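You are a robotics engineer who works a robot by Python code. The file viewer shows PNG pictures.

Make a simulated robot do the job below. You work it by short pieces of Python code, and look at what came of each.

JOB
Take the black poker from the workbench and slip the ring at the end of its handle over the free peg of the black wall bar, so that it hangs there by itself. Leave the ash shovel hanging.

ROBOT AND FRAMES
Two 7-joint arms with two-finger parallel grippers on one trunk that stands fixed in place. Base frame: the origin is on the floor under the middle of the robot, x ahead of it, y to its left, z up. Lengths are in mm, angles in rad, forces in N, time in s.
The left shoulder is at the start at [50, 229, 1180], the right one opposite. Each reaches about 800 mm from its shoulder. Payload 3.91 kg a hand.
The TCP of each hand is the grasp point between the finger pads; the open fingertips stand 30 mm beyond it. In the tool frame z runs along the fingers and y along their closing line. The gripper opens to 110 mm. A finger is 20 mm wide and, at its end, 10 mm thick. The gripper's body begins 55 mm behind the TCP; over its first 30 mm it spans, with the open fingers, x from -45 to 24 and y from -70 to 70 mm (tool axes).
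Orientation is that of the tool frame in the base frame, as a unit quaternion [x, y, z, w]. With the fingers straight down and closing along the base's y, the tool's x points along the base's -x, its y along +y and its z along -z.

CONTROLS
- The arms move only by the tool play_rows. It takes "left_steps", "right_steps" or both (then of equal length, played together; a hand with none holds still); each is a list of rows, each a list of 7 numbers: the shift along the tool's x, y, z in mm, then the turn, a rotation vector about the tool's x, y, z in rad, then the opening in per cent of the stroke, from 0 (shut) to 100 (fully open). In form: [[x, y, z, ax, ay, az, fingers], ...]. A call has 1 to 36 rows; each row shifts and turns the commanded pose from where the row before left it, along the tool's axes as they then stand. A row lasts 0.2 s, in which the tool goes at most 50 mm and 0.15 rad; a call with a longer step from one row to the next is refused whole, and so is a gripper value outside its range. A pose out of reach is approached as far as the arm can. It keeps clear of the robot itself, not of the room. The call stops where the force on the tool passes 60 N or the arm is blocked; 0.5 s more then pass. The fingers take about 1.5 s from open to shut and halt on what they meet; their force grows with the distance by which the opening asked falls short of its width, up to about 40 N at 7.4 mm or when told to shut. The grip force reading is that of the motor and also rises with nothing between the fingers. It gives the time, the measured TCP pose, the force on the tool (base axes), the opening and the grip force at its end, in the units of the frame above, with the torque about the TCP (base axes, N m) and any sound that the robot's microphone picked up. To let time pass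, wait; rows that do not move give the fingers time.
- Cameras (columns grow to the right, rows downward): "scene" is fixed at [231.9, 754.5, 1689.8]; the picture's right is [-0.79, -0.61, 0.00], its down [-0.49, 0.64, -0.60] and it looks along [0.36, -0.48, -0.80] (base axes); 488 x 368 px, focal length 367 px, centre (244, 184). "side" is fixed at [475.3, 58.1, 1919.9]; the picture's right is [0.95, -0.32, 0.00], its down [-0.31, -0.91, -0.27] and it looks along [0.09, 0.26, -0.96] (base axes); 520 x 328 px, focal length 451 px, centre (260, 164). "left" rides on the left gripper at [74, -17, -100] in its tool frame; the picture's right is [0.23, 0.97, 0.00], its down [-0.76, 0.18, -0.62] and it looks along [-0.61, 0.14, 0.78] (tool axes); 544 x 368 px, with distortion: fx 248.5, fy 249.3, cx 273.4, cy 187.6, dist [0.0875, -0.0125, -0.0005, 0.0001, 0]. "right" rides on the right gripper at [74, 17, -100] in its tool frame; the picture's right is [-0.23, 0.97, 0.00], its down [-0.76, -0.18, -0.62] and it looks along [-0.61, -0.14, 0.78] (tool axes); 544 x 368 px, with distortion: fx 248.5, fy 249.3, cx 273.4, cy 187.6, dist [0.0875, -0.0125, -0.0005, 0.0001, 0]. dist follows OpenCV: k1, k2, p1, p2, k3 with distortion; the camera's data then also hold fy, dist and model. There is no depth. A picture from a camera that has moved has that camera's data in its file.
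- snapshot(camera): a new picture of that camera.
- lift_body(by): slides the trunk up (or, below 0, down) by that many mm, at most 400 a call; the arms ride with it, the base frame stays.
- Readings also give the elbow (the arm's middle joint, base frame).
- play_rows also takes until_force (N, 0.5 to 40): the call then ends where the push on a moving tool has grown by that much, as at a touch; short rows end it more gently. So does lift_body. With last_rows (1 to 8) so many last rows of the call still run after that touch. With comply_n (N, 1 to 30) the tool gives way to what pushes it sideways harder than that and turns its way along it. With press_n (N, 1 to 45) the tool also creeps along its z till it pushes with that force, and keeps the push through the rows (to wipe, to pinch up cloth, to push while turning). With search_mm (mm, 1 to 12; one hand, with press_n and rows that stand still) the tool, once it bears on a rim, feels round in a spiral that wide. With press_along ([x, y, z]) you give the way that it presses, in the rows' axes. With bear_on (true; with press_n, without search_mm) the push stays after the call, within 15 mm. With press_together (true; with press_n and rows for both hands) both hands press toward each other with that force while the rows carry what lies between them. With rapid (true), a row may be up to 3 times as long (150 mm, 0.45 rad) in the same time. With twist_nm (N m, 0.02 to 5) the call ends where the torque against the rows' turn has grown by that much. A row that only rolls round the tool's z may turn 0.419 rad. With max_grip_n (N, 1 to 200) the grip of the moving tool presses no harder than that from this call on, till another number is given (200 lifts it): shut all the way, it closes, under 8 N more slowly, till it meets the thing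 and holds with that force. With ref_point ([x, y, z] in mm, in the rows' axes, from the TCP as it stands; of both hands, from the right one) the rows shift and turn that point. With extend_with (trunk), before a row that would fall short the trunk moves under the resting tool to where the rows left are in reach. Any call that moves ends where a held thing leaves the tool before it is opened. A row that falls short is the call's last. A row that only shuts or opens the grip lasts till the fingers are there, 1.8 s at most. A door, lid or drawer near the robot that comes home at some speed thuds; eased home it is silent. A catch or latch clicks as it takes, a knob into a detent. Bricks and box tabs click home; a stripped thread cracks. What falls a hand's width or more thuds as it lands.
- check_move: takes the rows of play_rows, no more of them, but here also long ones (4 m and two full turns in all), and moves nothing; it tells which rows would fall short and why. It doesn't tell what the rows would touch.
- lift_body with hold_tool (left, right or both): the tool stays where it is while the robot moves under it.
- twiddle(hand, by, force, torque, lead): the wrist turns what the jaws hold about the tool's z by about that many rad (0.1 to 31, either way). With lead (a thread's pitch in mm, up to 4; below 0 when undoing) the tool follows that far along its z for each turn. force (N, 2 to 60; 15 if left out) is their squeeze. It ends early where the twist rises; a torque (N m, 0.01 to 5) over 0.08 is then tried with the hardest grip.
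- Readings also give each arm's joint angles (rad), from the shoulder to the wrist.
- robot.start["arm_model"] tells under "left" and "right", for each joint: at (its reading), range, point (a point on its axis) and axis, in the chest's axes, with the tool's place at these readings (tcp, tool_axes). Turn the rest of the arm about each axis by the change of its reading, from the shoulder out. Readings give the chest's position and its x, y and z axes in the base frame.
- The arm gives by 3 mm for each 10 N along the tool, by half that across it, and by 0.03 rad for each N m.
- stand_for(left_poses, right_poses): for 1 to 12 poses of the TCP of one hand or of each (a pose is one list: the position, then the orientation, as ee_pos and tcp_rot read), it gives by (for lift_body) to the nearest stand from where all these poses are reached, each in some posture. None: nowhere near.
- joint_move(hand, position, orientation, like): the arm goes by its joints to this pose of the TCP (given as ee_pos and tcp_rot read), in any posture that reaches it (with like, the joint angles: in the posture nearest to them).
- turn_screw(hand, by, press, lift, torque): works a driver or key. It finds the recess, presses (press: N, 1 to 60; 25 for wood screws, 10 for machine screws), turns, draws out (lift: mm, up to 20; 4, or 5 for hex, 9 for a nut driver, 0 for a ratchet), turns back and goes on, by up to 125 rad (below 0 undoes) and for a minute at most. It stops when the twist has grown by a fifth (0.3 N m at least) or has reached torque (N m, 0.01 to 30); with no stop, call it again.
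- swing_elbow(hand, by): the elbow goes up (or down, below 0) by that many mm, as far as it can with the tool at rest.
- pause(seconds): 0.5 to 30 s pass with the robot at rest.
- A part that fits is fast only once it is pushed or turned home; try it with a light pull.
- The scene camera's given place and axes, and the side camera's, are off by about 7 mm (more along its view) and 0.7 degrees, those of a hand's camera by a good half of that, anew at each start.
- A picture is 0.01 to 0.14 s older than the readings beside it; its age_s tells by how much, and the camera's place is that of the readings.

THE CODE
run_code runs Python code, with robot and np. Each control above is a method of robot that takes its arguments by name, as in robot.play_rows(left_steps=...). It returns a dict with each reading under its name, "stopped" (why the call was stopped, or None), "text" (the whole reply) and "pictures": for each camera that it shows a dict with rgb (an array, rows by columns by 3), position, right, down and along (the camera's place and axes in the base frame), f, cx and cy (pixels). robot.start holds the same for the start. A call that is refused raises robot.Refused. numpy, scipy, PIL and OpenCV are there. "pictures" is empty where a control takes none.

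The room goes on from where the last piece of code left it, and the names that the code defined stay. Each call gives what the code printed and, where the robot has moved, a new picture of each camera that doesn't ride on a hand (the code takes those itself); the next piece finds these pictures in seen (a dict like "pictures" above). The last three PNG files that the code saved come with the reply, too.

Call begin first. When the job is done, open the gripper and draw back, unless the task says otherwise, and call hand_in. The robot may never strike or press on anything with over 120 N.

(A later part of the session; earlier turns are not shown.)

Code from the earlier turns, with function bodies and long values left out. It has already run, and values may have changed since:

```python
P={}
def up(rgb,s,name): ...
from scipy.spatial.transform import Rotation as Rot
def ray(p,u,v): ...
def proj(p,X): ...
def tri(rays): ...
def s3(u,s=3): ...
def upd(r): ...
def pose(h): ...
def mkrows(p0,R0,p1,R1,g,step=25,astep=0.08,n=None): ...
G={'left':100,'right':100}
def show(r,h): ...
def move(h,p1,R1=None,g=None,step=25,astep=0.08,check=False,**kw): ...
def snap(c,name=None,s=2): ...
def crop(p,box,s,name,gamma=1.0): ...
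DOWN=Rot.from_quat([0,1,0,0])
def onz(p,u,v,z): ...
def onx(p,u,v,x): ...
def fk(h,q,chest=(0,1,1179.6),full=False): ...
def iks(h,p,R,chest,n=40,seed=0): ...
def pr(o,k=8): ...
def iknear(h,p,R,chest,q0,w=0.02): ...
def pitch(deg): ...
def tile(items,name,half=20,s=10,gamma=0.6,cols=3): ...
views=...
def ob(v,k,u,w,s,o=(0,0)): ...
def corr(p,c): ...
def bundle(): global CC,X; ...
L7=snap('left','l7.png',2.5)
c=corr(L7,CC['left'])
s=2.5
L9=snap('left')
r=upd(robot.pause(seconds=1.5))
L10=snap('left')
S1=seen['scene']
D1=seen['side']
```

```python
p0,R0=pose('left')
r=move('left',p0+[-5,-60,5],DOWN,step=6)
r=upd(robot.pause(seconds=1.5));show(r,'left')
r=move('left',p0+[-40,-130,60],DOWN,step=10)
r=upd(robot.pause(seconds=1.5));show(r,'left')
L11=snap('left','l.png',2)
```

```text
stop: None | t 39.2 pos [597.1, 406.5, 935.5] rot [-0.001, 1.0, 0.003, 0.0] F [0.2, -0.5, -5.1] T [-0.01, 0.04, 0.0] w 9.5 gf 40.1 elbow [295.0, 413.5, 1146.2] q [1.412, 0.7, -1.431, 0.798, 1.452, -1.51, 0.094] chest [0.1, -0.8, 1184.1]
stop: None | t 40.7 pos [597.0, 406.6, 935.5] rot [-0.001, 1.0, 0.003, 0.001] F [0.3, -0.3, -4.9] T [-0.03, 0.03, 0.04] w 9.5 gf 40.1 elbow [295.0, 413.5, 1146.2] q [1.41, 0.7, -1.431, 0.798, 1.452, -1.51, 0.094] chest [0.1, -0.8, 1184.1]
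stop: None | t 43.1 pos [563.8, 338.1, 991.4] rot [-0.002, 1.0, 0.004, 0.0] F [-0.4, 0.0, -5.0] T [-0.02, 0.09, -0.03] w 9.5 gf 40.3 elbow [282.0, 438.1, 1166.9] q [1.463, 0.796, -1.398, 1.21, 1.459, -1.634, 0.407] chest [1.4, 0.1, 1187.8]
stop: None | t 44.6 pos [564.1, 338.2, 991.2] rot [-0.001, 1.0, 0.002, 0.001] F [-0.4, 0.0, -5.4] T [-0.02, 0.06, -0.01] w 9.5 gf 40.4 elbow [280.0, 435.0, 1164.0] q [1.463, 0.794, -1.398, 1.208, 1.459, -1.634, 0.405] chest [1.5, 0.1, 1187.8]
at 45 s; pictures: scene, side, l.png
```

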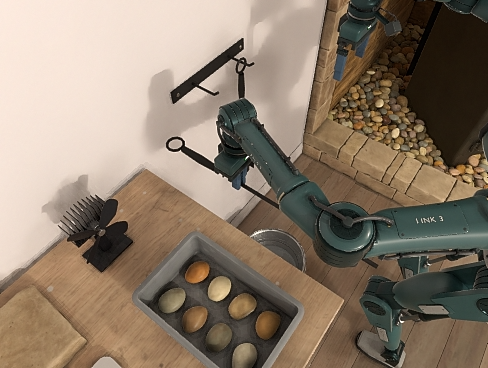

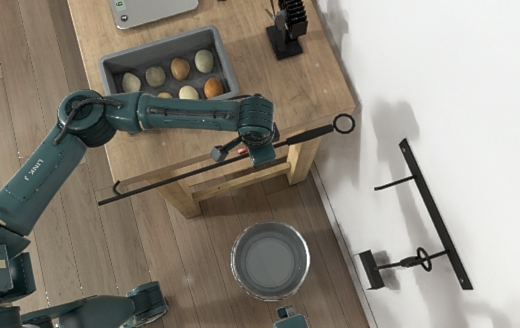

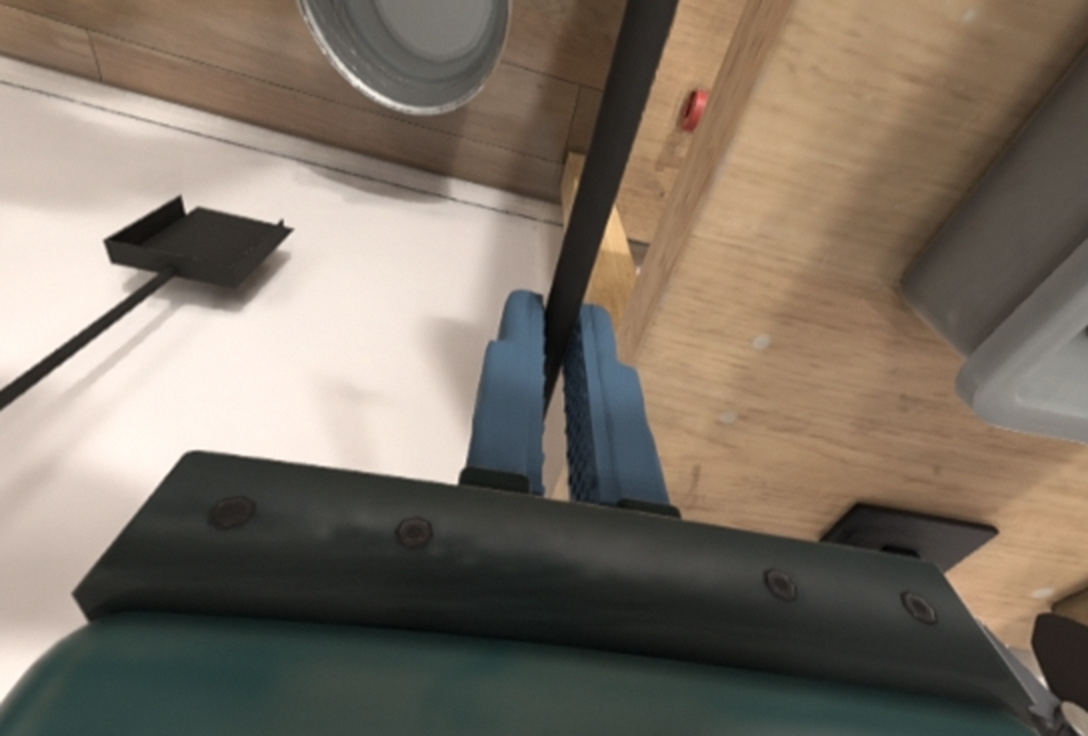

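```python
S2=seen['scene'];D2=seen['side']
tile([(S2,(176,145)),(D2,(343,123)),(D2,(113,192)),(P['scene'],(290,308)),(S2,(290,308)),(S2,(198,243))],'t.png',half=25,s=10)
d=np.abs(np.asarray(S2['rgb']).astype(float)-np.asarray(P['scene']['rgb']).astype(float))
up(np.clip(d*3,0,255),2,'diff.png')
```

```text
at 45 s; pictures: t.png, diff.png
```

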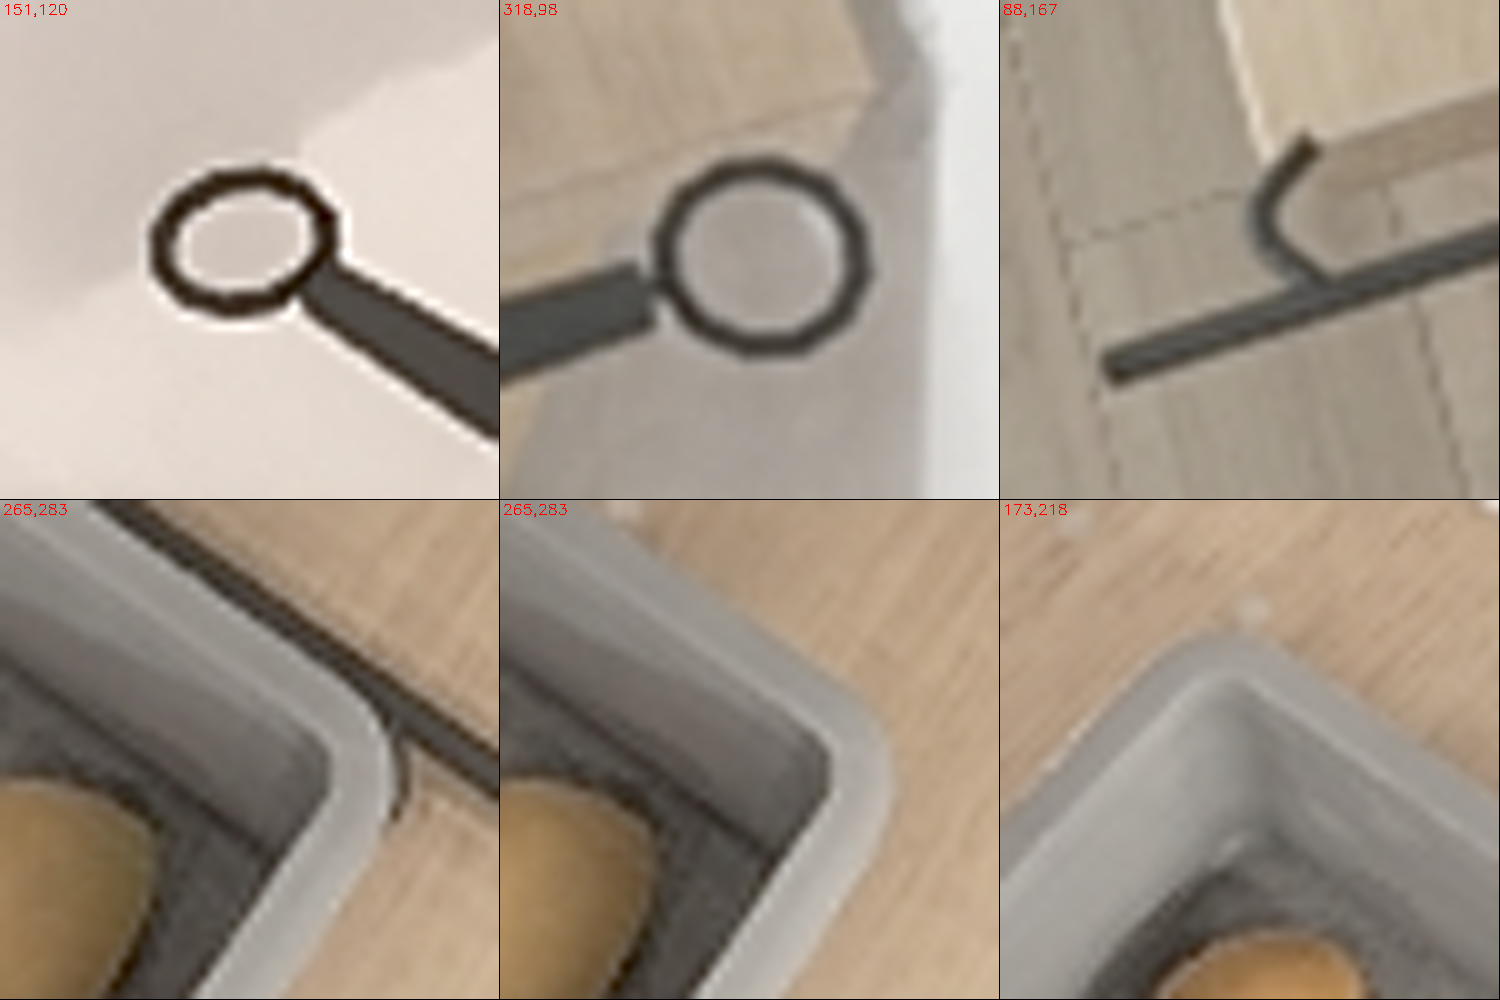

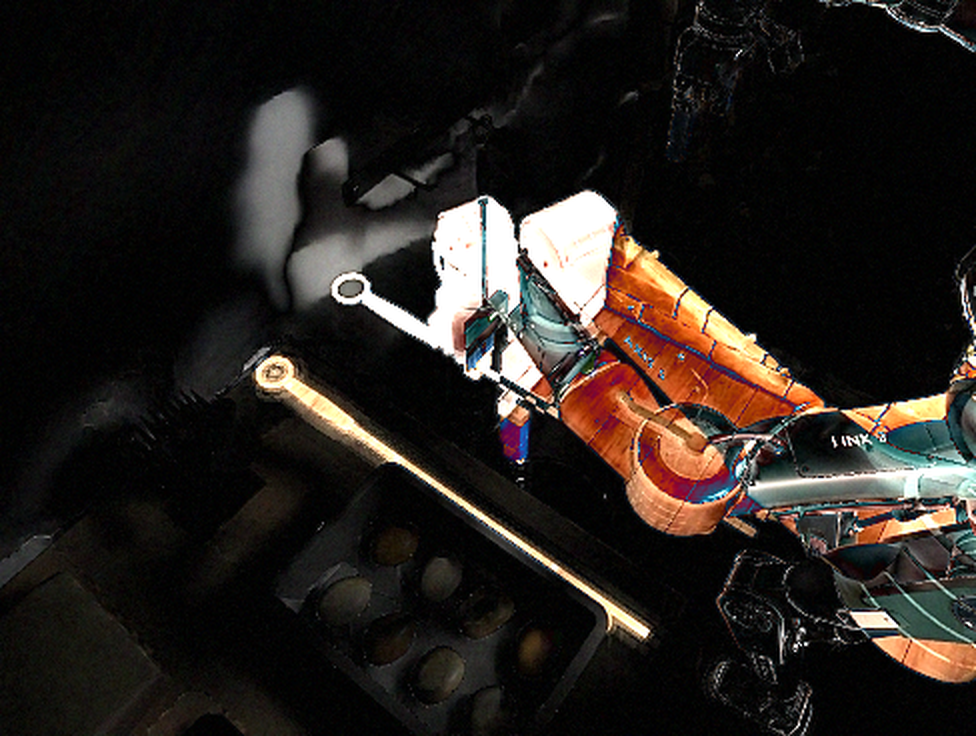

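```python
cS=corr(P['scene'],CC['scene']);cD=corr(P['side'],CC['side'])
Xr,e=tri([ray(cS,151+s3(244,10),120+s3(242,10)),ray(cD,318+s3(263,10),98+s3(257,10))])
p0,R0=pose('left');ringT=R0.inv().apply(Xr-p0);print(Xr,e,ringT)
def path(h,wps,g,step=15,astep=0.06):
    p,R=pose(h);rows=[]
    for p1,R1 in wps:
        rows+=mkrows(p,R,p1,R1,g,step,astep);p,R=np.array(p1,float),R1
    return rows
rows=path('left',[([570,260,980],pitch(10)),([590,230,920],pitch(45))],0)
print(len(rows),robot.check_move(left_steps=rows)['text'])
r=upd(robot.play_rows(left_steps=rows));show(r,'left')
r=upd(robot.pause(seconds=1));show(r,'left')
```

```text
[774.3 342.7 973. ] [0.1 0.1] [-210.1    4.    18.6]
17 every row is in reach
stop: None | t 48.6 pos [587.9, 230.0, 918.8] rot [0.0, 0.925, -0.002, 0.38] F [0.2, 0.1, -3.8] T [0.0, 0.15, 0.04] w 9.5 gf 40.2 elbow [249.4, 452.0, 1098.4] q [1.19, 0.86, -1.456, 1.752, 0.593, -1.014, 1.145] chest [-0.3, 0.2, 1178.5]
stop: None | t 49.6 pos [588.1, 230.1, 919.0] rot [0.0, 0.925, -0.002, 0.38] F [-0.4, -0.2, -3.8] T [0.04, 0.14, -0.01] w 9.5 gf 40.1 elbow [249.4, 452.0, 1098.4] q [1.19, 0.86, -1.456, 1.752, 0.595, -1.014, 1.145] chest [-0.3, 0.3, 1178.5]
at 50 s; pictures: scene, side
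```

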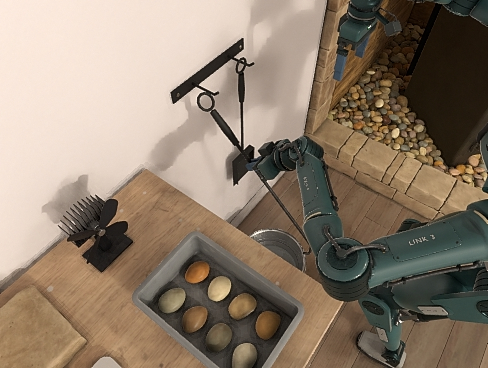

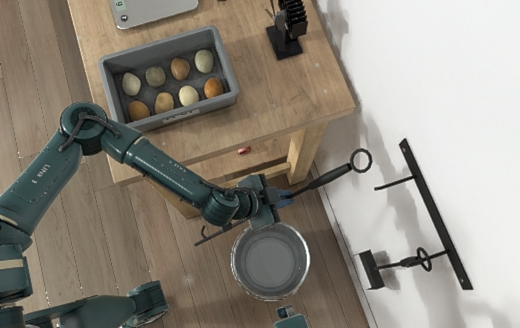

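```python
rows=path('left',[([655,180,830],pitch(90))],0)
print(len(rows),robot.check_move(left_steps=rows)['text'])
r=upd(robot.play_rows(left_steps=rows));show(r,'left')
r=upd(robot.pause(seconds=1));show(r,'left')
L12=snap('left','l.png',2)
```

```text
14 every row is in reach
stop: None | t 52.9 pos [656.6, 180.4, 831.9] rot [0.002, 0.706, -0.001, 0.709] F [-0.7, -0.2, -4.7] T [-0.05, 0.06, 0.0] w 9.5 gf 39.8 elbow [251.6, 341.0, 974.5] q [0.761, 0.428, -1.347, 1.07, -1.089, -0.813, 2.222] chest [0.9, 0.1, 1179.6]
stop: None | t 53.9 pos [656.8, 180.3, 832.0] rot [0.002, 0.706, -0.001, 0.708] F [0.7, -1.2, -4.7] T [0.0, 0.09, -0.04] w 9.5 gf 39.6 elbow [251.6, 341.0, 974.5] q [0.763, 0.428, -1.347, 1.072, -1.087, -0.813, 2.22] chest [1.0, -0.0, 1179.6]
at 54 s; pictures: scene, side, l.png
```

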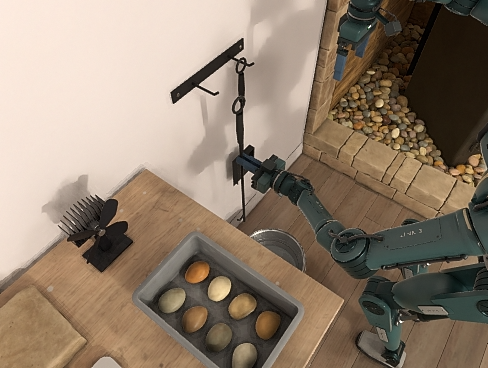

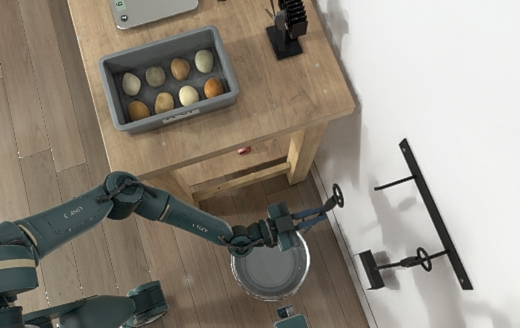

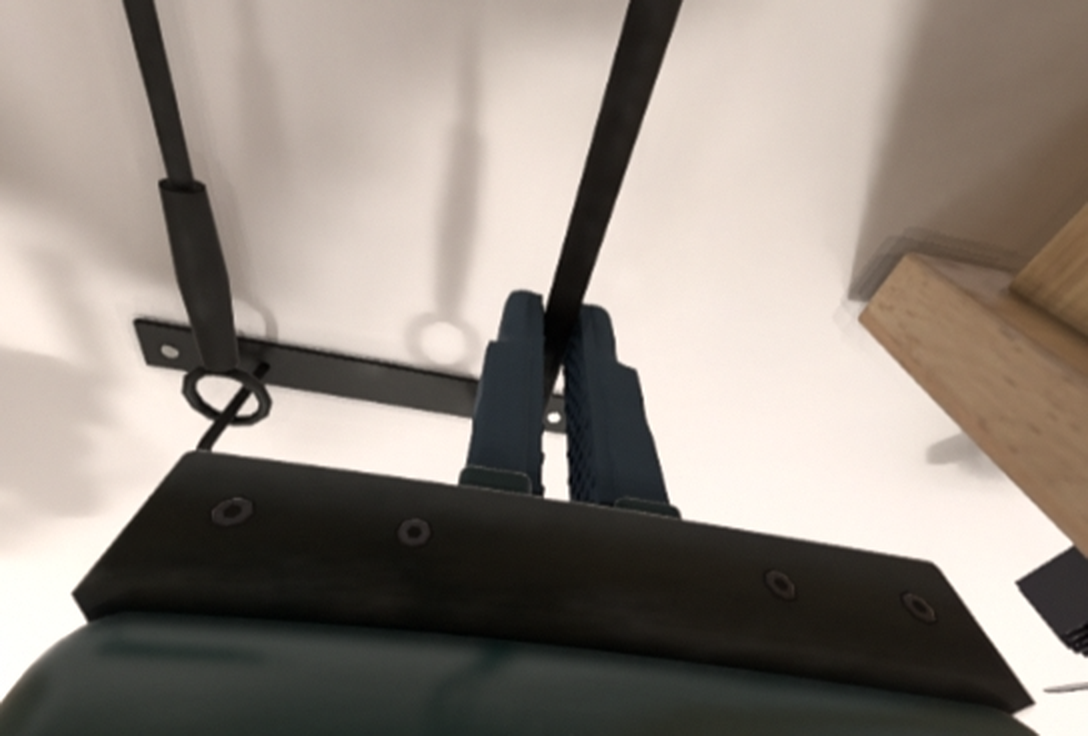

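```python
HANG=pitch(90)
r=move('left',[705,171,824],HANG,step=12)
r=upd(robot.lift_body(by=-50,hold_tool='left'));show(r,'left')
r=upd(robot.swing_elbow(hand='left',by=-50));show(r,'left')
print(r['right_ee_pos'])
```

```text
stop: None | t 55.3 pos [703.4, 172.3, 823.2] rot [0.002, 0.707, -0.001, 0.707] F [-0.3, 1.2, -3.9] T [0.02, 0.11, -0.01] w 9.5 gf 40.1 elbow [284.7, 283.0, 980.9] q [0.848, 0.237, -1.372, 0.693, -1.215, -0.716, 2.433] chest [0.9, 0.1, 1179.6]
stop: None | t 56.7 pos [704.3, 172.3, 825.2] rot [0.001, 0.706, -0.001, 0.708] F [-0.2, -0.2, -3.5] T [0.0, 0.12, 0.02] w 9.5 gf 40.1 elbow [279.7, 321.4, 947.6] q [0.878, 0.36, -1.333, 0.963, -1.011, -0.723, 2.175] chest [0.2, -1.1, 1132.3]
stop: None | t 58.0 pos [703.6, 171.0, 823.4] rot [-0.004, 0.706, 0.001, 0.708] F [0.5, -0.7, -4.6] T [0.01, 0.13, 0.02] w 9.5 gf 39.3 elbow [248.5, 290.5, 898.1] q [0.667, 0.246, -0.817, 0.969, -1.309, -0.513, 1.997] chest [0.5, 0.5, 1129.8]
[503.7, -51.1, 1076.6]
at 58 s; pictures: scene, side
```

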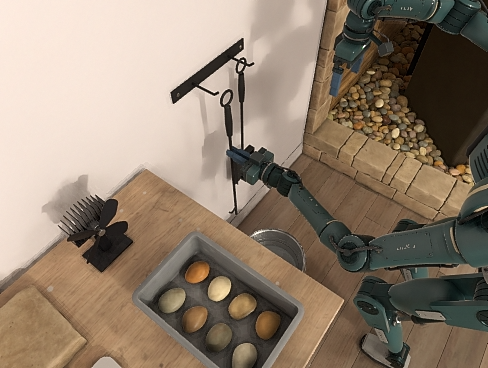

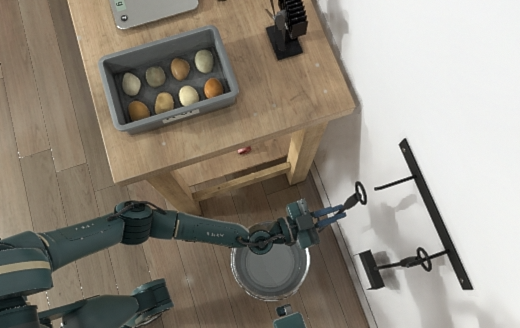

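```python
for i in range(2):
    r=upd(robot.lift_body(by=-75,hold_tool='left'));show(r,'left')
    if r['left_elbow'][1]>300:
        r=upd(robot.swing_elbow(hand='left',by=-30));show(r,'left')
print(r['right_ee_pos'],r['right_elbow'])
rows=path('left',[([750,170,822],HANG),([795,170,812],HANG),([795,170,790],HANG)],0,step=8)
print(len(rows),robot.check_move(left_steps=rows)['text'])
```

```text
stop: None | t 59.9 pos [703.8, 171.3, 823.4] rot [-0.003, 0.706, 0.0, 0.708] F [-0.4, -0.2, -5.2] T [-0.04, 0.09, 0.01] w 9.5 gf 40.3 elbow [255.0, 316.8, 834.5] q [0.691, 0.328, -0.78, 1.229, -0.874, -0.552, 1.546] chest [0.2, 0.3, 1053.9]
stop: None | t 60.8 pos [704.0, 171.4, 824.2] rot [-0.003, 0.706, 0.0, 0.708] F [-0.2, 0.8, -5.2] T [0.0, 0.09, -0.02] w 9.5 gf 39.6 elbow [233.5, 278.1, 807.9] q [0.581, 0.188, -0.499, 1.23, -0.906, -0.414, 1.3] chest [0.2, 0.3, 1053.7]
stop: None | t 62.5 pos [704.2, 169.9, 822.7] rot [-0.003, 0.707, 0.0, 0.707] F [-0.2, -0.2, -4.8] T [0.02, 0.11, -0.01] w 9.5 gf 40.1 elbow [253.9, 307.0, 759.3] q [0.691, 0.29, -0.595, 1.398, -0.545, -0.588, 1.068] chest [-0.1, -0.7, 979.7]
stop: None | t 63.6 pos [703.8, 169.9, 822.7] rot [-0.002, 0.706, 0.0, 0.708] F [0.9, -0.6, -5.0] T [0.0, 0.11, 0.02] w 9.5 gf 39.9 elbow [235.6, 248.3, 733.1] q [0.585, 0.07, -0.279, 1.398, -0.459, -0.463, 0.634] chest [0.5, 0.2, 980.9]
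[503.9, -50.6, 925.9] [350.6, -292.5, 1033.6]
15 every row is in reach
at 64 s; pictures: scene, side
```

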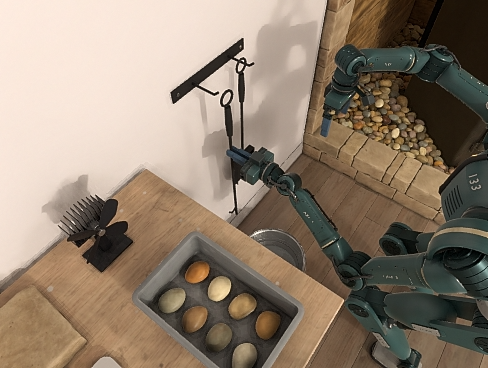

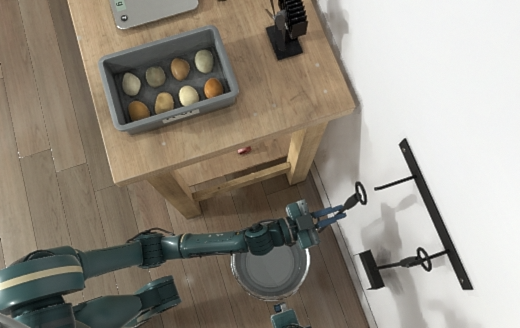

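```python
RV=Rot.from_rotvec([0,0,np.radians(25)])*pitch(48)
rows=path('right',[([540,-30,1020],Rot.from_rotvec([0,0,np.radians(10)])*pitch(30)),([625,85,1050],RV)],100,step=20,astep=0.08)
t=robot.check_move(right_steps=rows)['text'];print(len(rows),t)
if 'every row is in reach' in t:
    r=upd(robot.play_rows(right_steps=rows));show(r,'right')
    r=upd(robot.pause(seconds=1));show(r,'right');show(r,'left')
    R1=snap('right','r.png',2.5)
```

```text
15 every row is in reach
stop: None | t 67.1 pos [625.3, 85.3, 1049.9] rot [-0.198, 0.892, 0.087, 0.397] F [-0.1, -0.3, -0.7] T [-0.03, 0.01, 0.0] w 109.8 gf 0.0 elbow [344.6, -213.4, 1079.4] q [1.897, 0.016, -1.403, 1.028, -1.866, 1.199, -2.489] chest [-0.1, -0.2, 980.0]
stop: None | t 68.1 pos [625.3, 85.0, 1049.8] rot [-0.197, 0.892, 0.088, 0.397] F [-0.5, 0.6, -0.6] T [0.01, 0.01, 0.0] w 109.8 gf 0.1 elbow [344.6, -213.4, 1079.4] q [1.895, 0.017, -1.401, 1.03, -1.866, 1.199, -2.487] chest [-0.1, -0.1, 980.0]
stop: None | t 68.1 pos [702.5, 171.4, 823.2] rot [-0.003, 0.706, 0.0, 0.708] F [-0.9, -0.6, -4.7] T [-0.01, 0.13, 0.04] w 9.5 gf 39.5 elbow [236.6, 247.7, 730.0] q [0.585, 0.073, -0.281, 1.4, -0.457, -0.466, 0.635] chest [-0.1, -0.1, 980.0]
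at 68 s; pictures: scene, side, r.png
```

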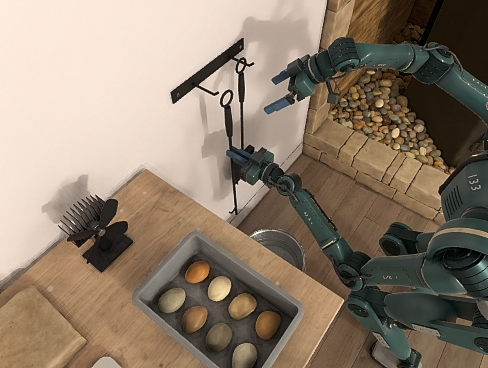

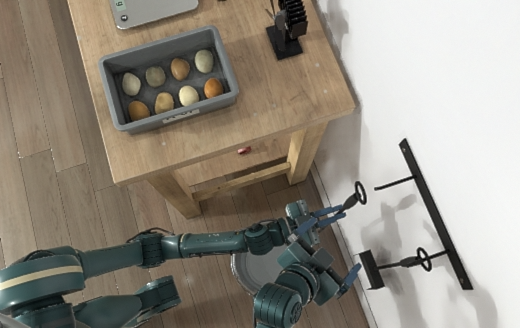

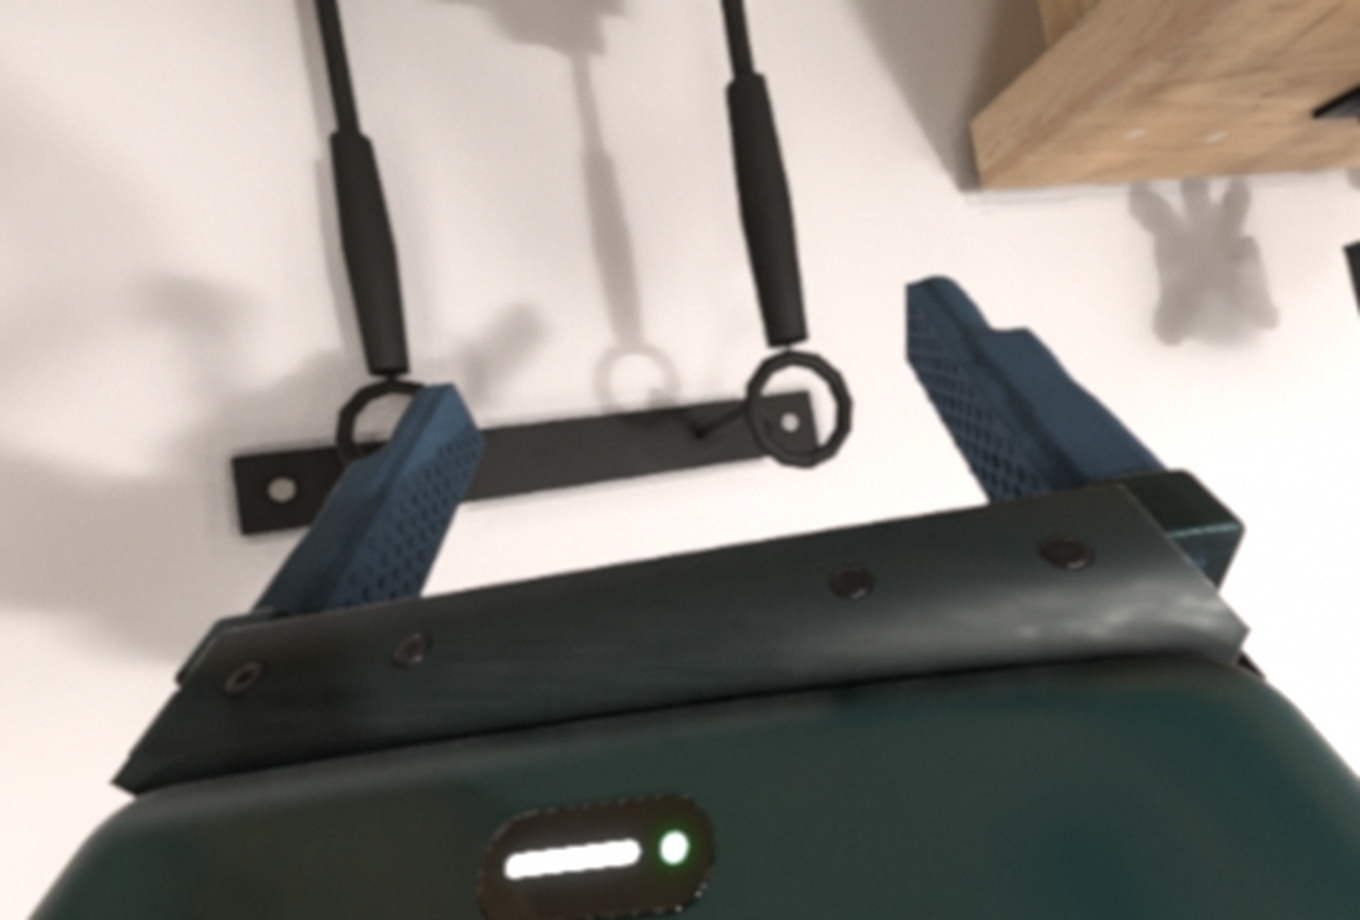

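```python
S3=seen['scene'];D3=seen['side']
tile([(S3,(220,97)),(D3,(370,190)),(R1,(318,164))],'t.png',half=25,s=10)
p0,R0=pose('left');print('pred ring',p0+R0.apply(ringT))
views['R1']=(R1,'right')
for k,x in {'screw1':(790,422),'screw2':(282,489),'c1':(981,188),'dot':(1216,137),'root':(699,431)}.items(): ob('R1',k,*x,2.5)
views['L12']=(L12,'left')
for k,x in {'screw1':(554,417),'screw2':(170,351),'peg2root':(264,368)}.items(): ob('L12',k,*x,2)
bundle()
```

```text
pred ring [ 720.5  176.4 1033.4]
scene [-2.3  4.8 16.2] [-0.3  0.1  0.4]
side [2.2 0.4 3.6] [-0.1  0.1 -0.4]
left [-1.  -0.5 -4.1] [ 0.9  0.5 -0.1]
right [ 4.7  4.7 -6.5] [-0.   0.2 -0.1]
c1 [844.2 402.5 878. ]
c2 [230.2 402.8 875. ]
dot [793.5 538.4 880.6]
elb [ 776.1  172.3 1021.2]
hj [674.5 465.1 891.8]
peg2root [ 852.6   14.3 1020.9]
ptip [ 761.4  172.4 1034.8]
ring [809.6 465.3 891.9]
root [ 854.6  172.9 1019.8]
screw1 [ 853.1  232.6 1020.3]
screw2 [ 854.2  -46.3 1021.1]
tip [247.9 462.8 885.3]
rms 0.7701200263255419 [('scene', 'hj', array([-2.3, -0.1])), ('side', 'c1', array([ 2.1, -1.1])), ('side', 'peg2root', array([-0.2, -3. ])), ('L2', 'hj', array([-2., -0.])), ('L4', 'elb', array([0.2, 1.7])), ('L4', 'ptip', array([-0.3,  2.2])), ('L5', 'elb', array([ 0.1, -2.1])), ('L5', 'ptip', array([ 0.2, -1.9]))]
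at 68 s; pictures: t.png
```

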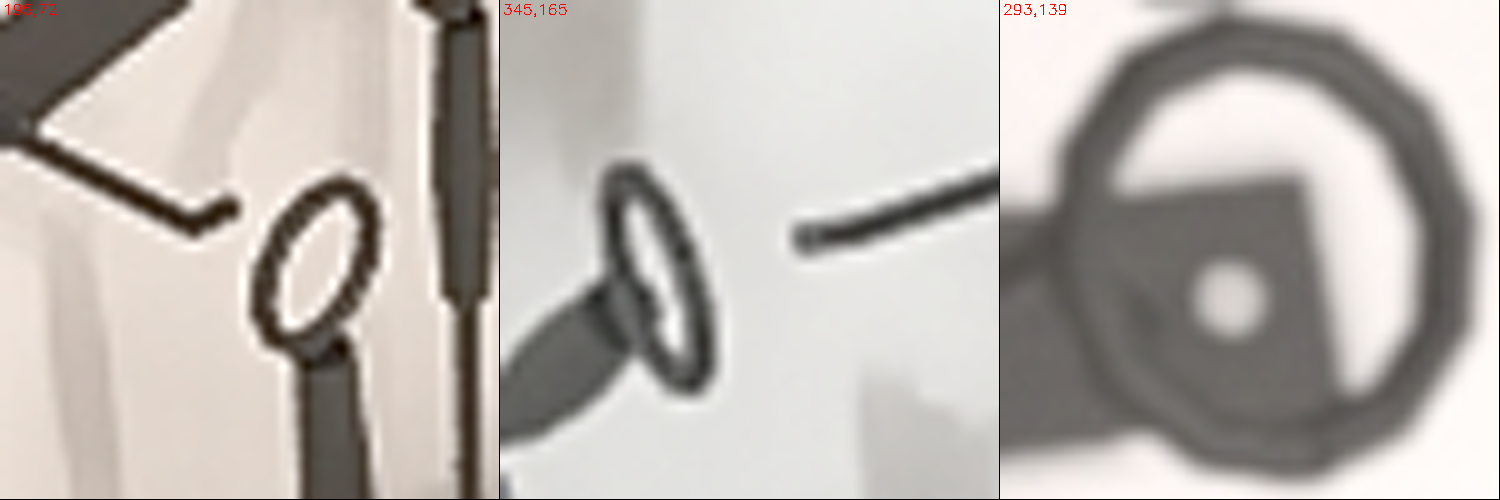

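```python
cS=corr(P['scene'],CC['scene']);cD=corr(P['side'],CC['side']);cR=corr(R1,CC['right'])
rs=[ray(cS,195+s3(315,10),72+s3(267,10)),ray(cD,345+s3(158,10),165+s3(278,10)),ray(cR,293+s3(267,10),139+s3(247,10))]
Xr,e=tri(rs);print(Xr,e,tri(rs[:2]))
print('ptip via fixed',tri([ray(cS,181+s3(372,10),64+s3(287,10)),ray(cD,368+s3(75,10),158+s3(309,10))]),'in R1',(proj(cR,X['ptip'])-[293,139])*10)
p0,R0=pose('left');ringT=R0.inv().apply(Xr-p0);print(ringT)
def ringto(x,**kw):
    return move('left',np.array(x)-HANG.apply(ringT),HANG,**kw)
r=ringto([748,172.5,1033],step=5,until_force=3)
r=upd(robot.pause(seconds=0.8));show(r,'left')
def look3(name='t.png'):
    global Sx,Dx,Rx
    Sx=snap('scene');Dx=snap('side');Rx=snap('right')
    p0,R0=pose('left');xr=p0+R0.apply(ringT);print('ring est',xr)
    u=proj(corr(Rx,CC['right']),xr)
    tile([(Sx,(212,92)),(Dx,(385,186)),(Rx,u)],name,half=28,s=9)
look3()
```

```text
[ 731.6  175.4 1031.5] [0.4 0.5 0.2] (array([ 731.8,  175.2, 1031.1]), array([0.4, 0.4]))
ptip via fixed (array([ 761.8,  172.9, 1034.6]), array([0.4, 0.4])) in R1 [125.4 327.4]
[-208.2    3.    29.7]
stop: None | t 69.3 pos [718.6, 169.9, 825.7] rot [0.001, 0.707, 0.001, 0.707] F [-0.1, -1.1, -4.7] T [-0.01, 0.1, -0.01] w 9.5 gf 40.7 elbow [249.1, 242.8, 745.7] q [0.639, 0.061, -0.281, 1.318, -0.457, -0.438, 0.634] chest [-0.1, -0.1, 980.0]
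stop: None | t 70.1 pos [718.4, 169.7, 825.5] rot [0.002, 0.707, 0.0, 0.707] F [-0.2, -0.4, -5.2] T [0.05, 0.12, 0.02] w 9.5 gf 39.8 elbow [249.1, 242.8, 745.7] q [0.639, 0.061, -0.281, 1.318, -0.457, -0.438, 0.634] chest [-0.1, -0.1, 980.0]
ring est [ 748.1  172.1 1033.7]
at 70 s; pictures: scene, side, t.png
```

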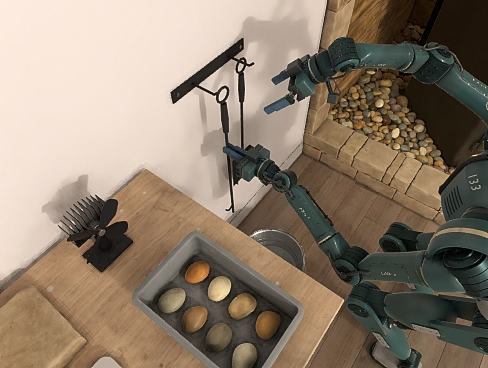

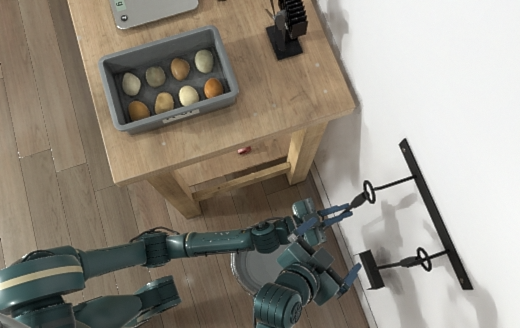

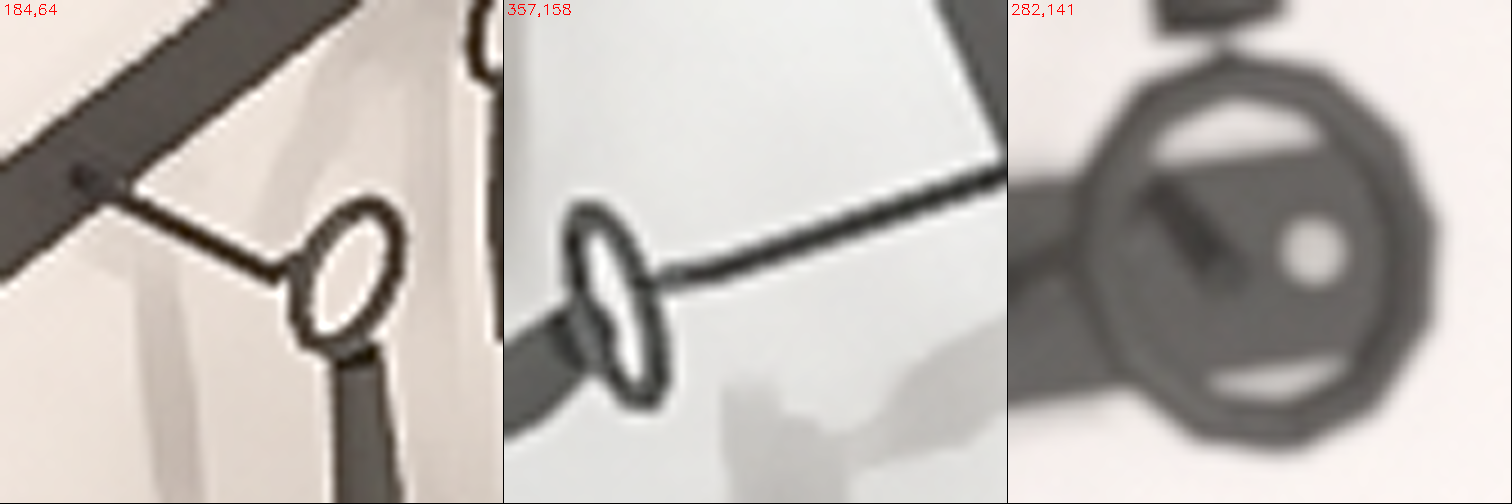

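```python
off=HANG.apply(ringT)
rows=path('left',[(np.array([763,172.5,1032])-off,HANG),(np.array([780,172.5,1023])-off,HANG),(np.array([790,172.5,1021])-off,HANG)],0,step=4)
r=upd(robot.play_rows(left_steps=rows,until_force=3));show(r,'left')
r=upd(robot.pause(seconds=0.8));show(r,'left')
look3()
```

```text
stop: None | t 72.9 pos [761.2, 167.6, 813.5] rot [0.002, 0.707, 0.002, 0.707] F [0.0, -0.2, -4.5] T [0.02, 0.08, 0.01] w 9.5 gf 39.8 elbow [277.5, 218.8, 768.7] q [0.761, -0.021, -0.19, 1.031, -0.586, -0.276, 0.681] chest [-0.1, -0.1, 980.0]
stop: None | t 73.7 pos [761.0, 167.4, 813.1] rot [0.001, 0.707, 0.001, 0.707] F [0.9, -0.4, -5.1] T [0.02, 0.09, 0.03] w 9.5 gf 40.3 elbow [277.5, 218.8, 768.7] q [0.761, -0.021, -0.192, 1.031, -0.585, -0.278, 0.681] chest [-0.1, -0.1, 980.0]
ring est [ 790.7  169.8 1021.3]
at 74 s; pictures: scene, side, t.png
```

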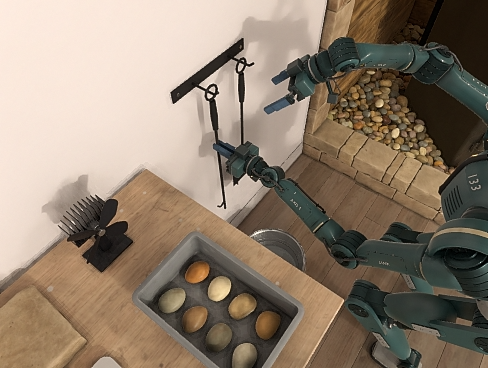

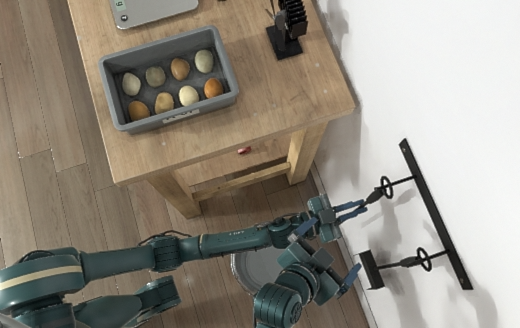

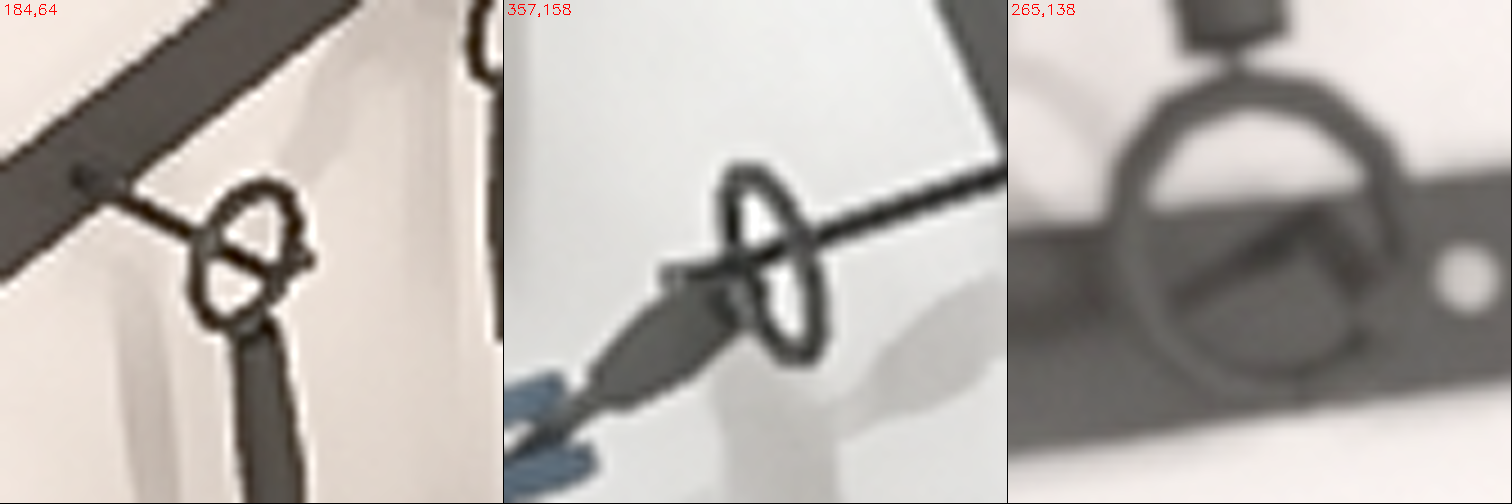

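```python
H2=pitch(92.6)
tp=np.array([808,172.5,1018])-H2.apply(ringT)
rows=path('left',[(tp,H2)],0,step=4,astep=0.01)
print(robot.check_move(left_steps=rows)['text'])
r=upd(robot.play_rows(left_steps=rows,until_force=3));show(r,'left')
r=upd(robot.pause(seconds=0.8));show(r,'left')
p0,R0=pose('left')
r=move('left',[p0[0],tp[1],p0[2]-18],H2,step=1.5,until_force=3.5)
r=upd(robot.pause(seconds=1.5));show(r,'left')
look3()
```

```text
every row is in reach
stop: None | t 75.9 pos [787.5, 171.0, 807.7] rot [0.0, 0.694, -0.001, 0.72] F [-0.4, 0.2, -5.0] T [-0.02, 0.06, 0.0] w 9.5 gf 40.1 elbow [296.7, 186.0, 796.1] q [0.867, -0.147, 0.094, 0.787, -0.862, -0.056, 0.695] chest [-0.1, -0.1, 980.0]
stop: None | t 76.7 pos [787.2, 171.4, 808.0] rot [-0.001, 0.691, -0.002, 0.723] F [-1.2, -0.1, -4.6] T [0.0, 0.12, -0.01] w 9.5 gf 39.7 elbow [294.1, 182.0, 795.8] q [0.869, -0.157, 0.124, 0.785, -0.883, -0.038, 0.688] chest [-0.1, -0.1, 980.0]
stop: stopped in row 9 (left hand): the force on the tool changed by as much as was asked; the commanded pose now lies on the row's line, as far along as the tool got | t 79.0 pos [787.2, 170.3, 799.3] rot [0.001, 0.691, -0.002, 0.723] F [-0.8, -0.4, -2.0] T [0.07, 0.09, -0.06] w 9.5 gf 39.8 elbow [298.3, 174.3, 796.4] q [0.874, -0.192, 0.22, 0.754, -0.932, 0.016, 0.642] chest [-0.3, -0.2, 980.0]
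stop: None | t 80.5 pos [787.2, 170.3, 799.3] rot [0.001, 0.691, -0.002, 0.723] F [0.9, -0.2, -3.3] T [0.09, 0.09, 0.01] w 9.5 gf 40.1 elbow [298.3, 174.3, 796.4] q [0.874, -0.192, 0.22, 0.754, -0.932, 0.016, 0.642] chest [-0.3, -0.2, 980.0]
ring est [ 807.5  173.5 1008.6]
at 81 s; pictures: scene, side, t.png
```

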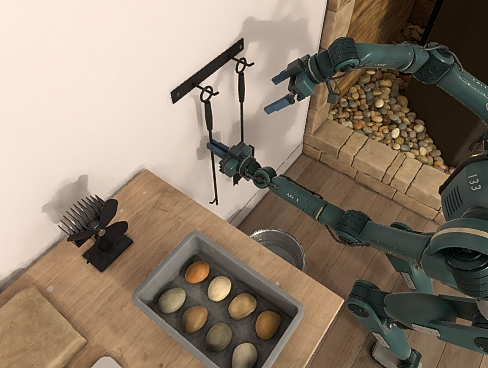

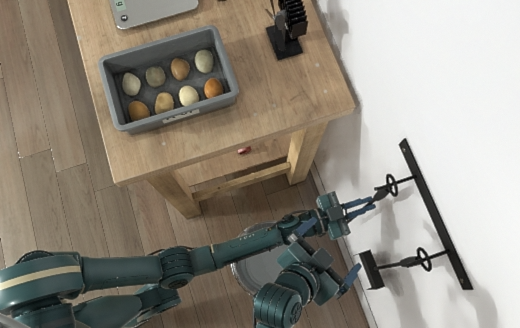

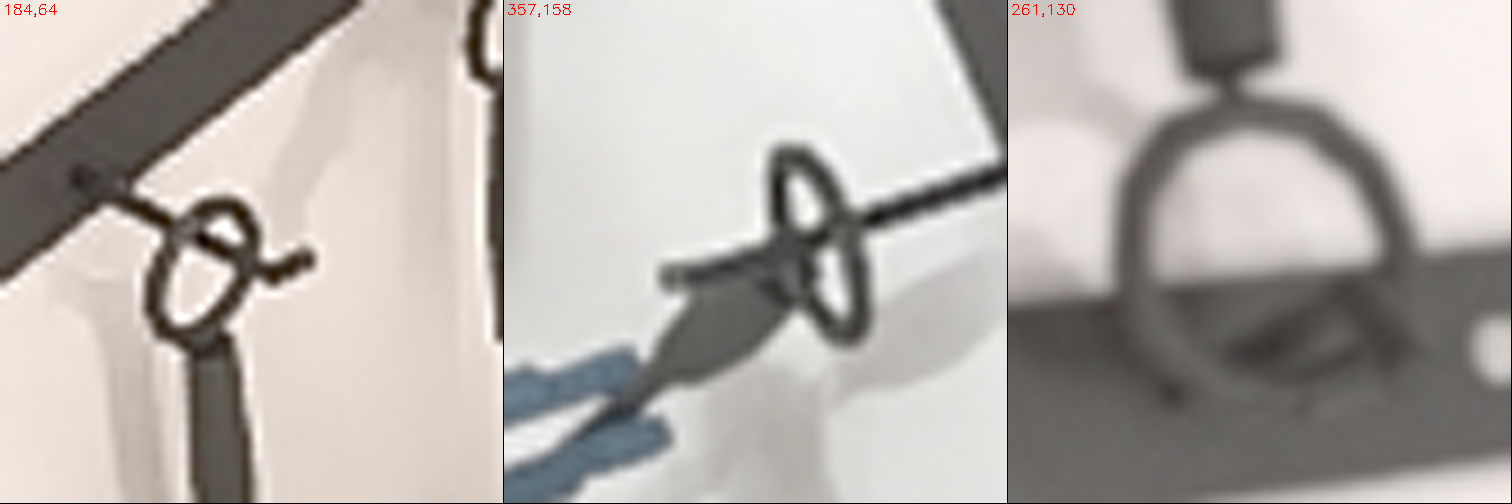

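```python
r=upd(robot.play_rows(left_steps=[[0.5,0.5,0,0,0,0,0],[0.5,0.5,0,0,0,0,0]]+[[0,0,0,0,0,0,0]]*4));show(r,'left')
rows=[[0,0,0,0,0,0,g] for g in (6,10,14,18,24,32,42,55,55)]
r=upd(robot.play_rows(left_steps=rows));G['left']=55;show(r,'left')
r=upd(robot.pause(seconds=2));show(r,'left')
look3()
Lx=snap('left','l.png',2)
```

```text
stop: None | t 81.8 pos [786.1, 170.2, 800.1] rot [-0.001, 0.691, 0.002, 0.723] F [-0.2, 0.5, -0.6] T [0.02, -0.04, -0.02] w 9.5 gf 40.1 elbow [298.5, 173.6, 800.2] q [0.876, -0.197, 0.232, 0.754, -0.939, 0.016, 0.634] chest [-0.5, -0.2, 980.1]
stop: None | t 86.3 pos [785.9, 170.3, 799.9] rot [0.0, 0.692, -0.001, 0.722] F [0.4, -0.1, 0.6] T [0.02, 0.0, 0.02] w 60.5 gf 0.2 elbow [295.7, 174.1, 799.1] q [0.874, -0.192, 0.218, 0.756, -0.93, 0.007, 0.642] chest [-0.5, -0.2, 980.1]
stop: None | t 88.3 pos [786.0, 170.0, 799.9] rot [-0.001, 0.691, 0.0, 0.723] F [-0.2, 0.5, -0.1] T [0.02, 0.01, 0.02] w 60.5 gf 0.1 elbow [295.7, 174.1, 799.1] q [0.874, -0.192, 0.218, 0.756, -0.932, 0.007, 0.642] chest [-0.5, -0.2, 980.1]
ring est [ 806.2  173.4 1009.2]
at 88 s; pictures: scene, side, t.png, l.png
```

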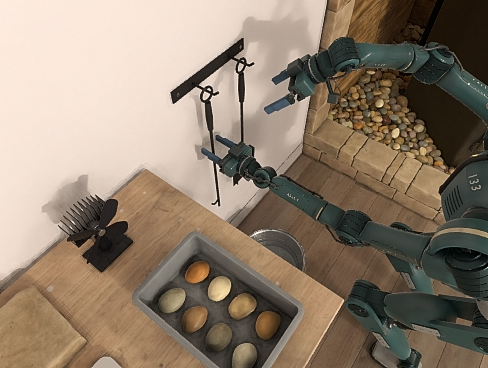

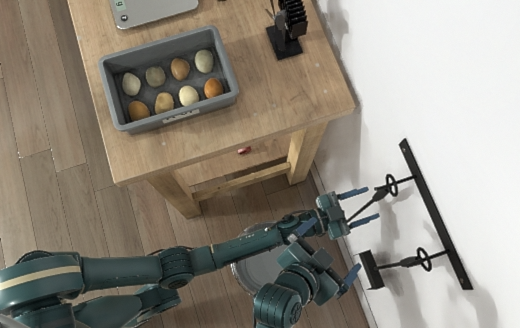

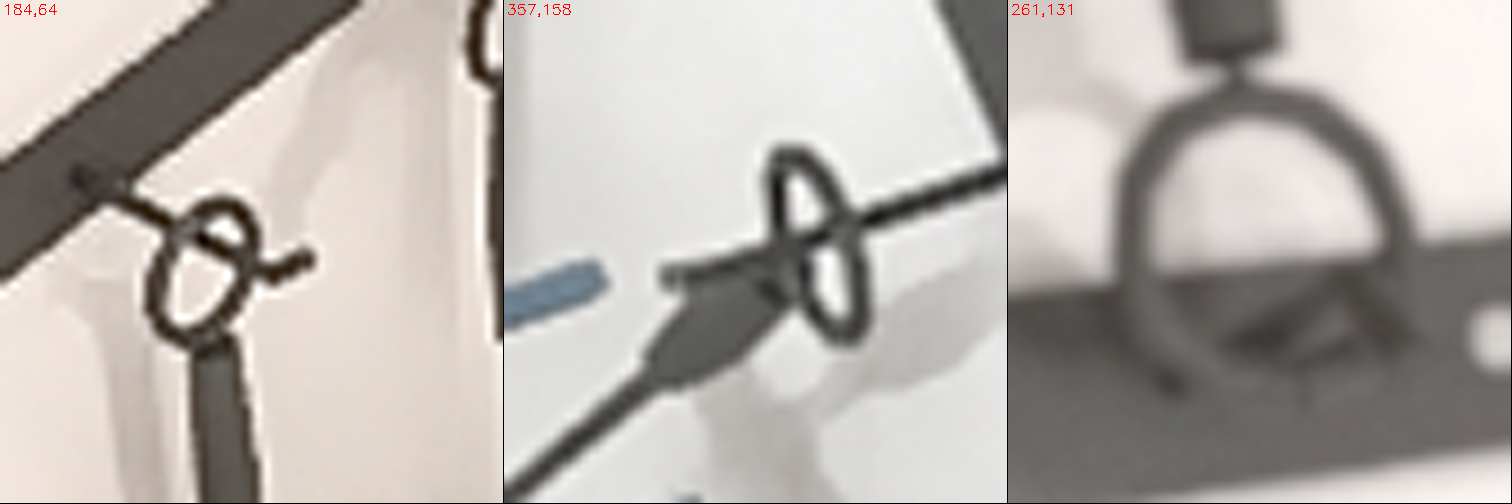

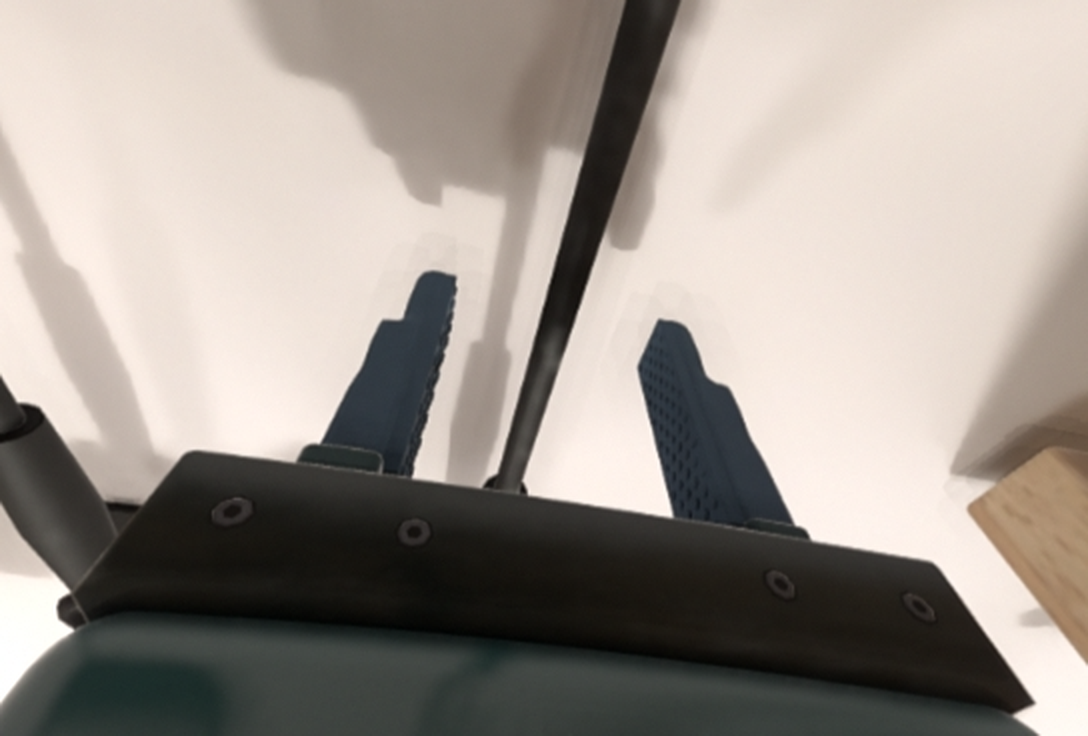

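```python
p0,R0=pose('left')
r=move('left',p0+[-70,0,0],R0,g=70,step=8)
if r['left_elbow'][1]<290:
    r=move('left',p0+[-140,0,0],R0,g=100,step=10)
p0,R0=pose('right')
r=move('right',[540,10,1030],R0,step=15)
r=upd(robot.pause(seconds=4));show(r,'left')
Sf=snap('scene','sf.png',2.5);Df=snap('side','df.png',2.5);Rf=snap('right');Lf=snap('left')
up(np.vstack([Lf['rgb'],Rf['rgb']])[::-1,::-1],2,'hands.png')
```

```text
stop: None | t 90.5 pos [717.6, 170.4, 797.7] rot [-0.001, 0.692, 0.0, 0.722] F [0.6, 0.0, -0.2] T [-0.02, 0.01, -0.01] w 77.3 gf 0.0 elbow [238.7, 223.0, 731.2] q [0.585, -0.009, -0.183, 1.257, -0.614, -0.286, 0.684] chest [-0.5, -0.2, 980.1]
stop: None | t 92.5 pos [647.3, 171.2, 800.3] rot [0.0, 0.691, 0.003, 0.723] F [0.1, -0.2, 0.2] T [-0.05, 0.01, 0.01] w 110.1 gf 0.0 elbow [182.4, 246.6, 701.1] q [0.372, 0.07, -0.255, 1.613, -0.552, -0.433, 0.653] chest [-0.5, -0.2, 979.8]
stop: None | t 94.4 pos [538.2, 10.1, 1030.0] rot [-0.197, 0.892, 0.087, 0.398] F [-0.3, 0.0, 0.2] T [0.01, -0.02, -0.04] w 109.8 gf 0.0 elbow [330.5, -328.0, 1077.3] q [1.892, 0.384, -1.398, 1.665, -1.897, 1.297, -2.218] chest [-0.5, -0.1, 979.8]
stop: None | t 98.4 pos [647.6, 171.4, 800.7] rot [0.001, 0.69, 0.002, 0.724] F [-0.2, 0.6, 0.0] T [0.01, 0.04, -0.01] w 110.1 gf 0.0 elbow [181.3, 243.5, 699.8] q [0.372, 0.068, -0.255, 1.611, -0.553, -0.431, 0.654] chest [-0.5, -0.2, 979.8]
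at 98 s; pictures: scene, side, sf.png, df.png, hands.png
```

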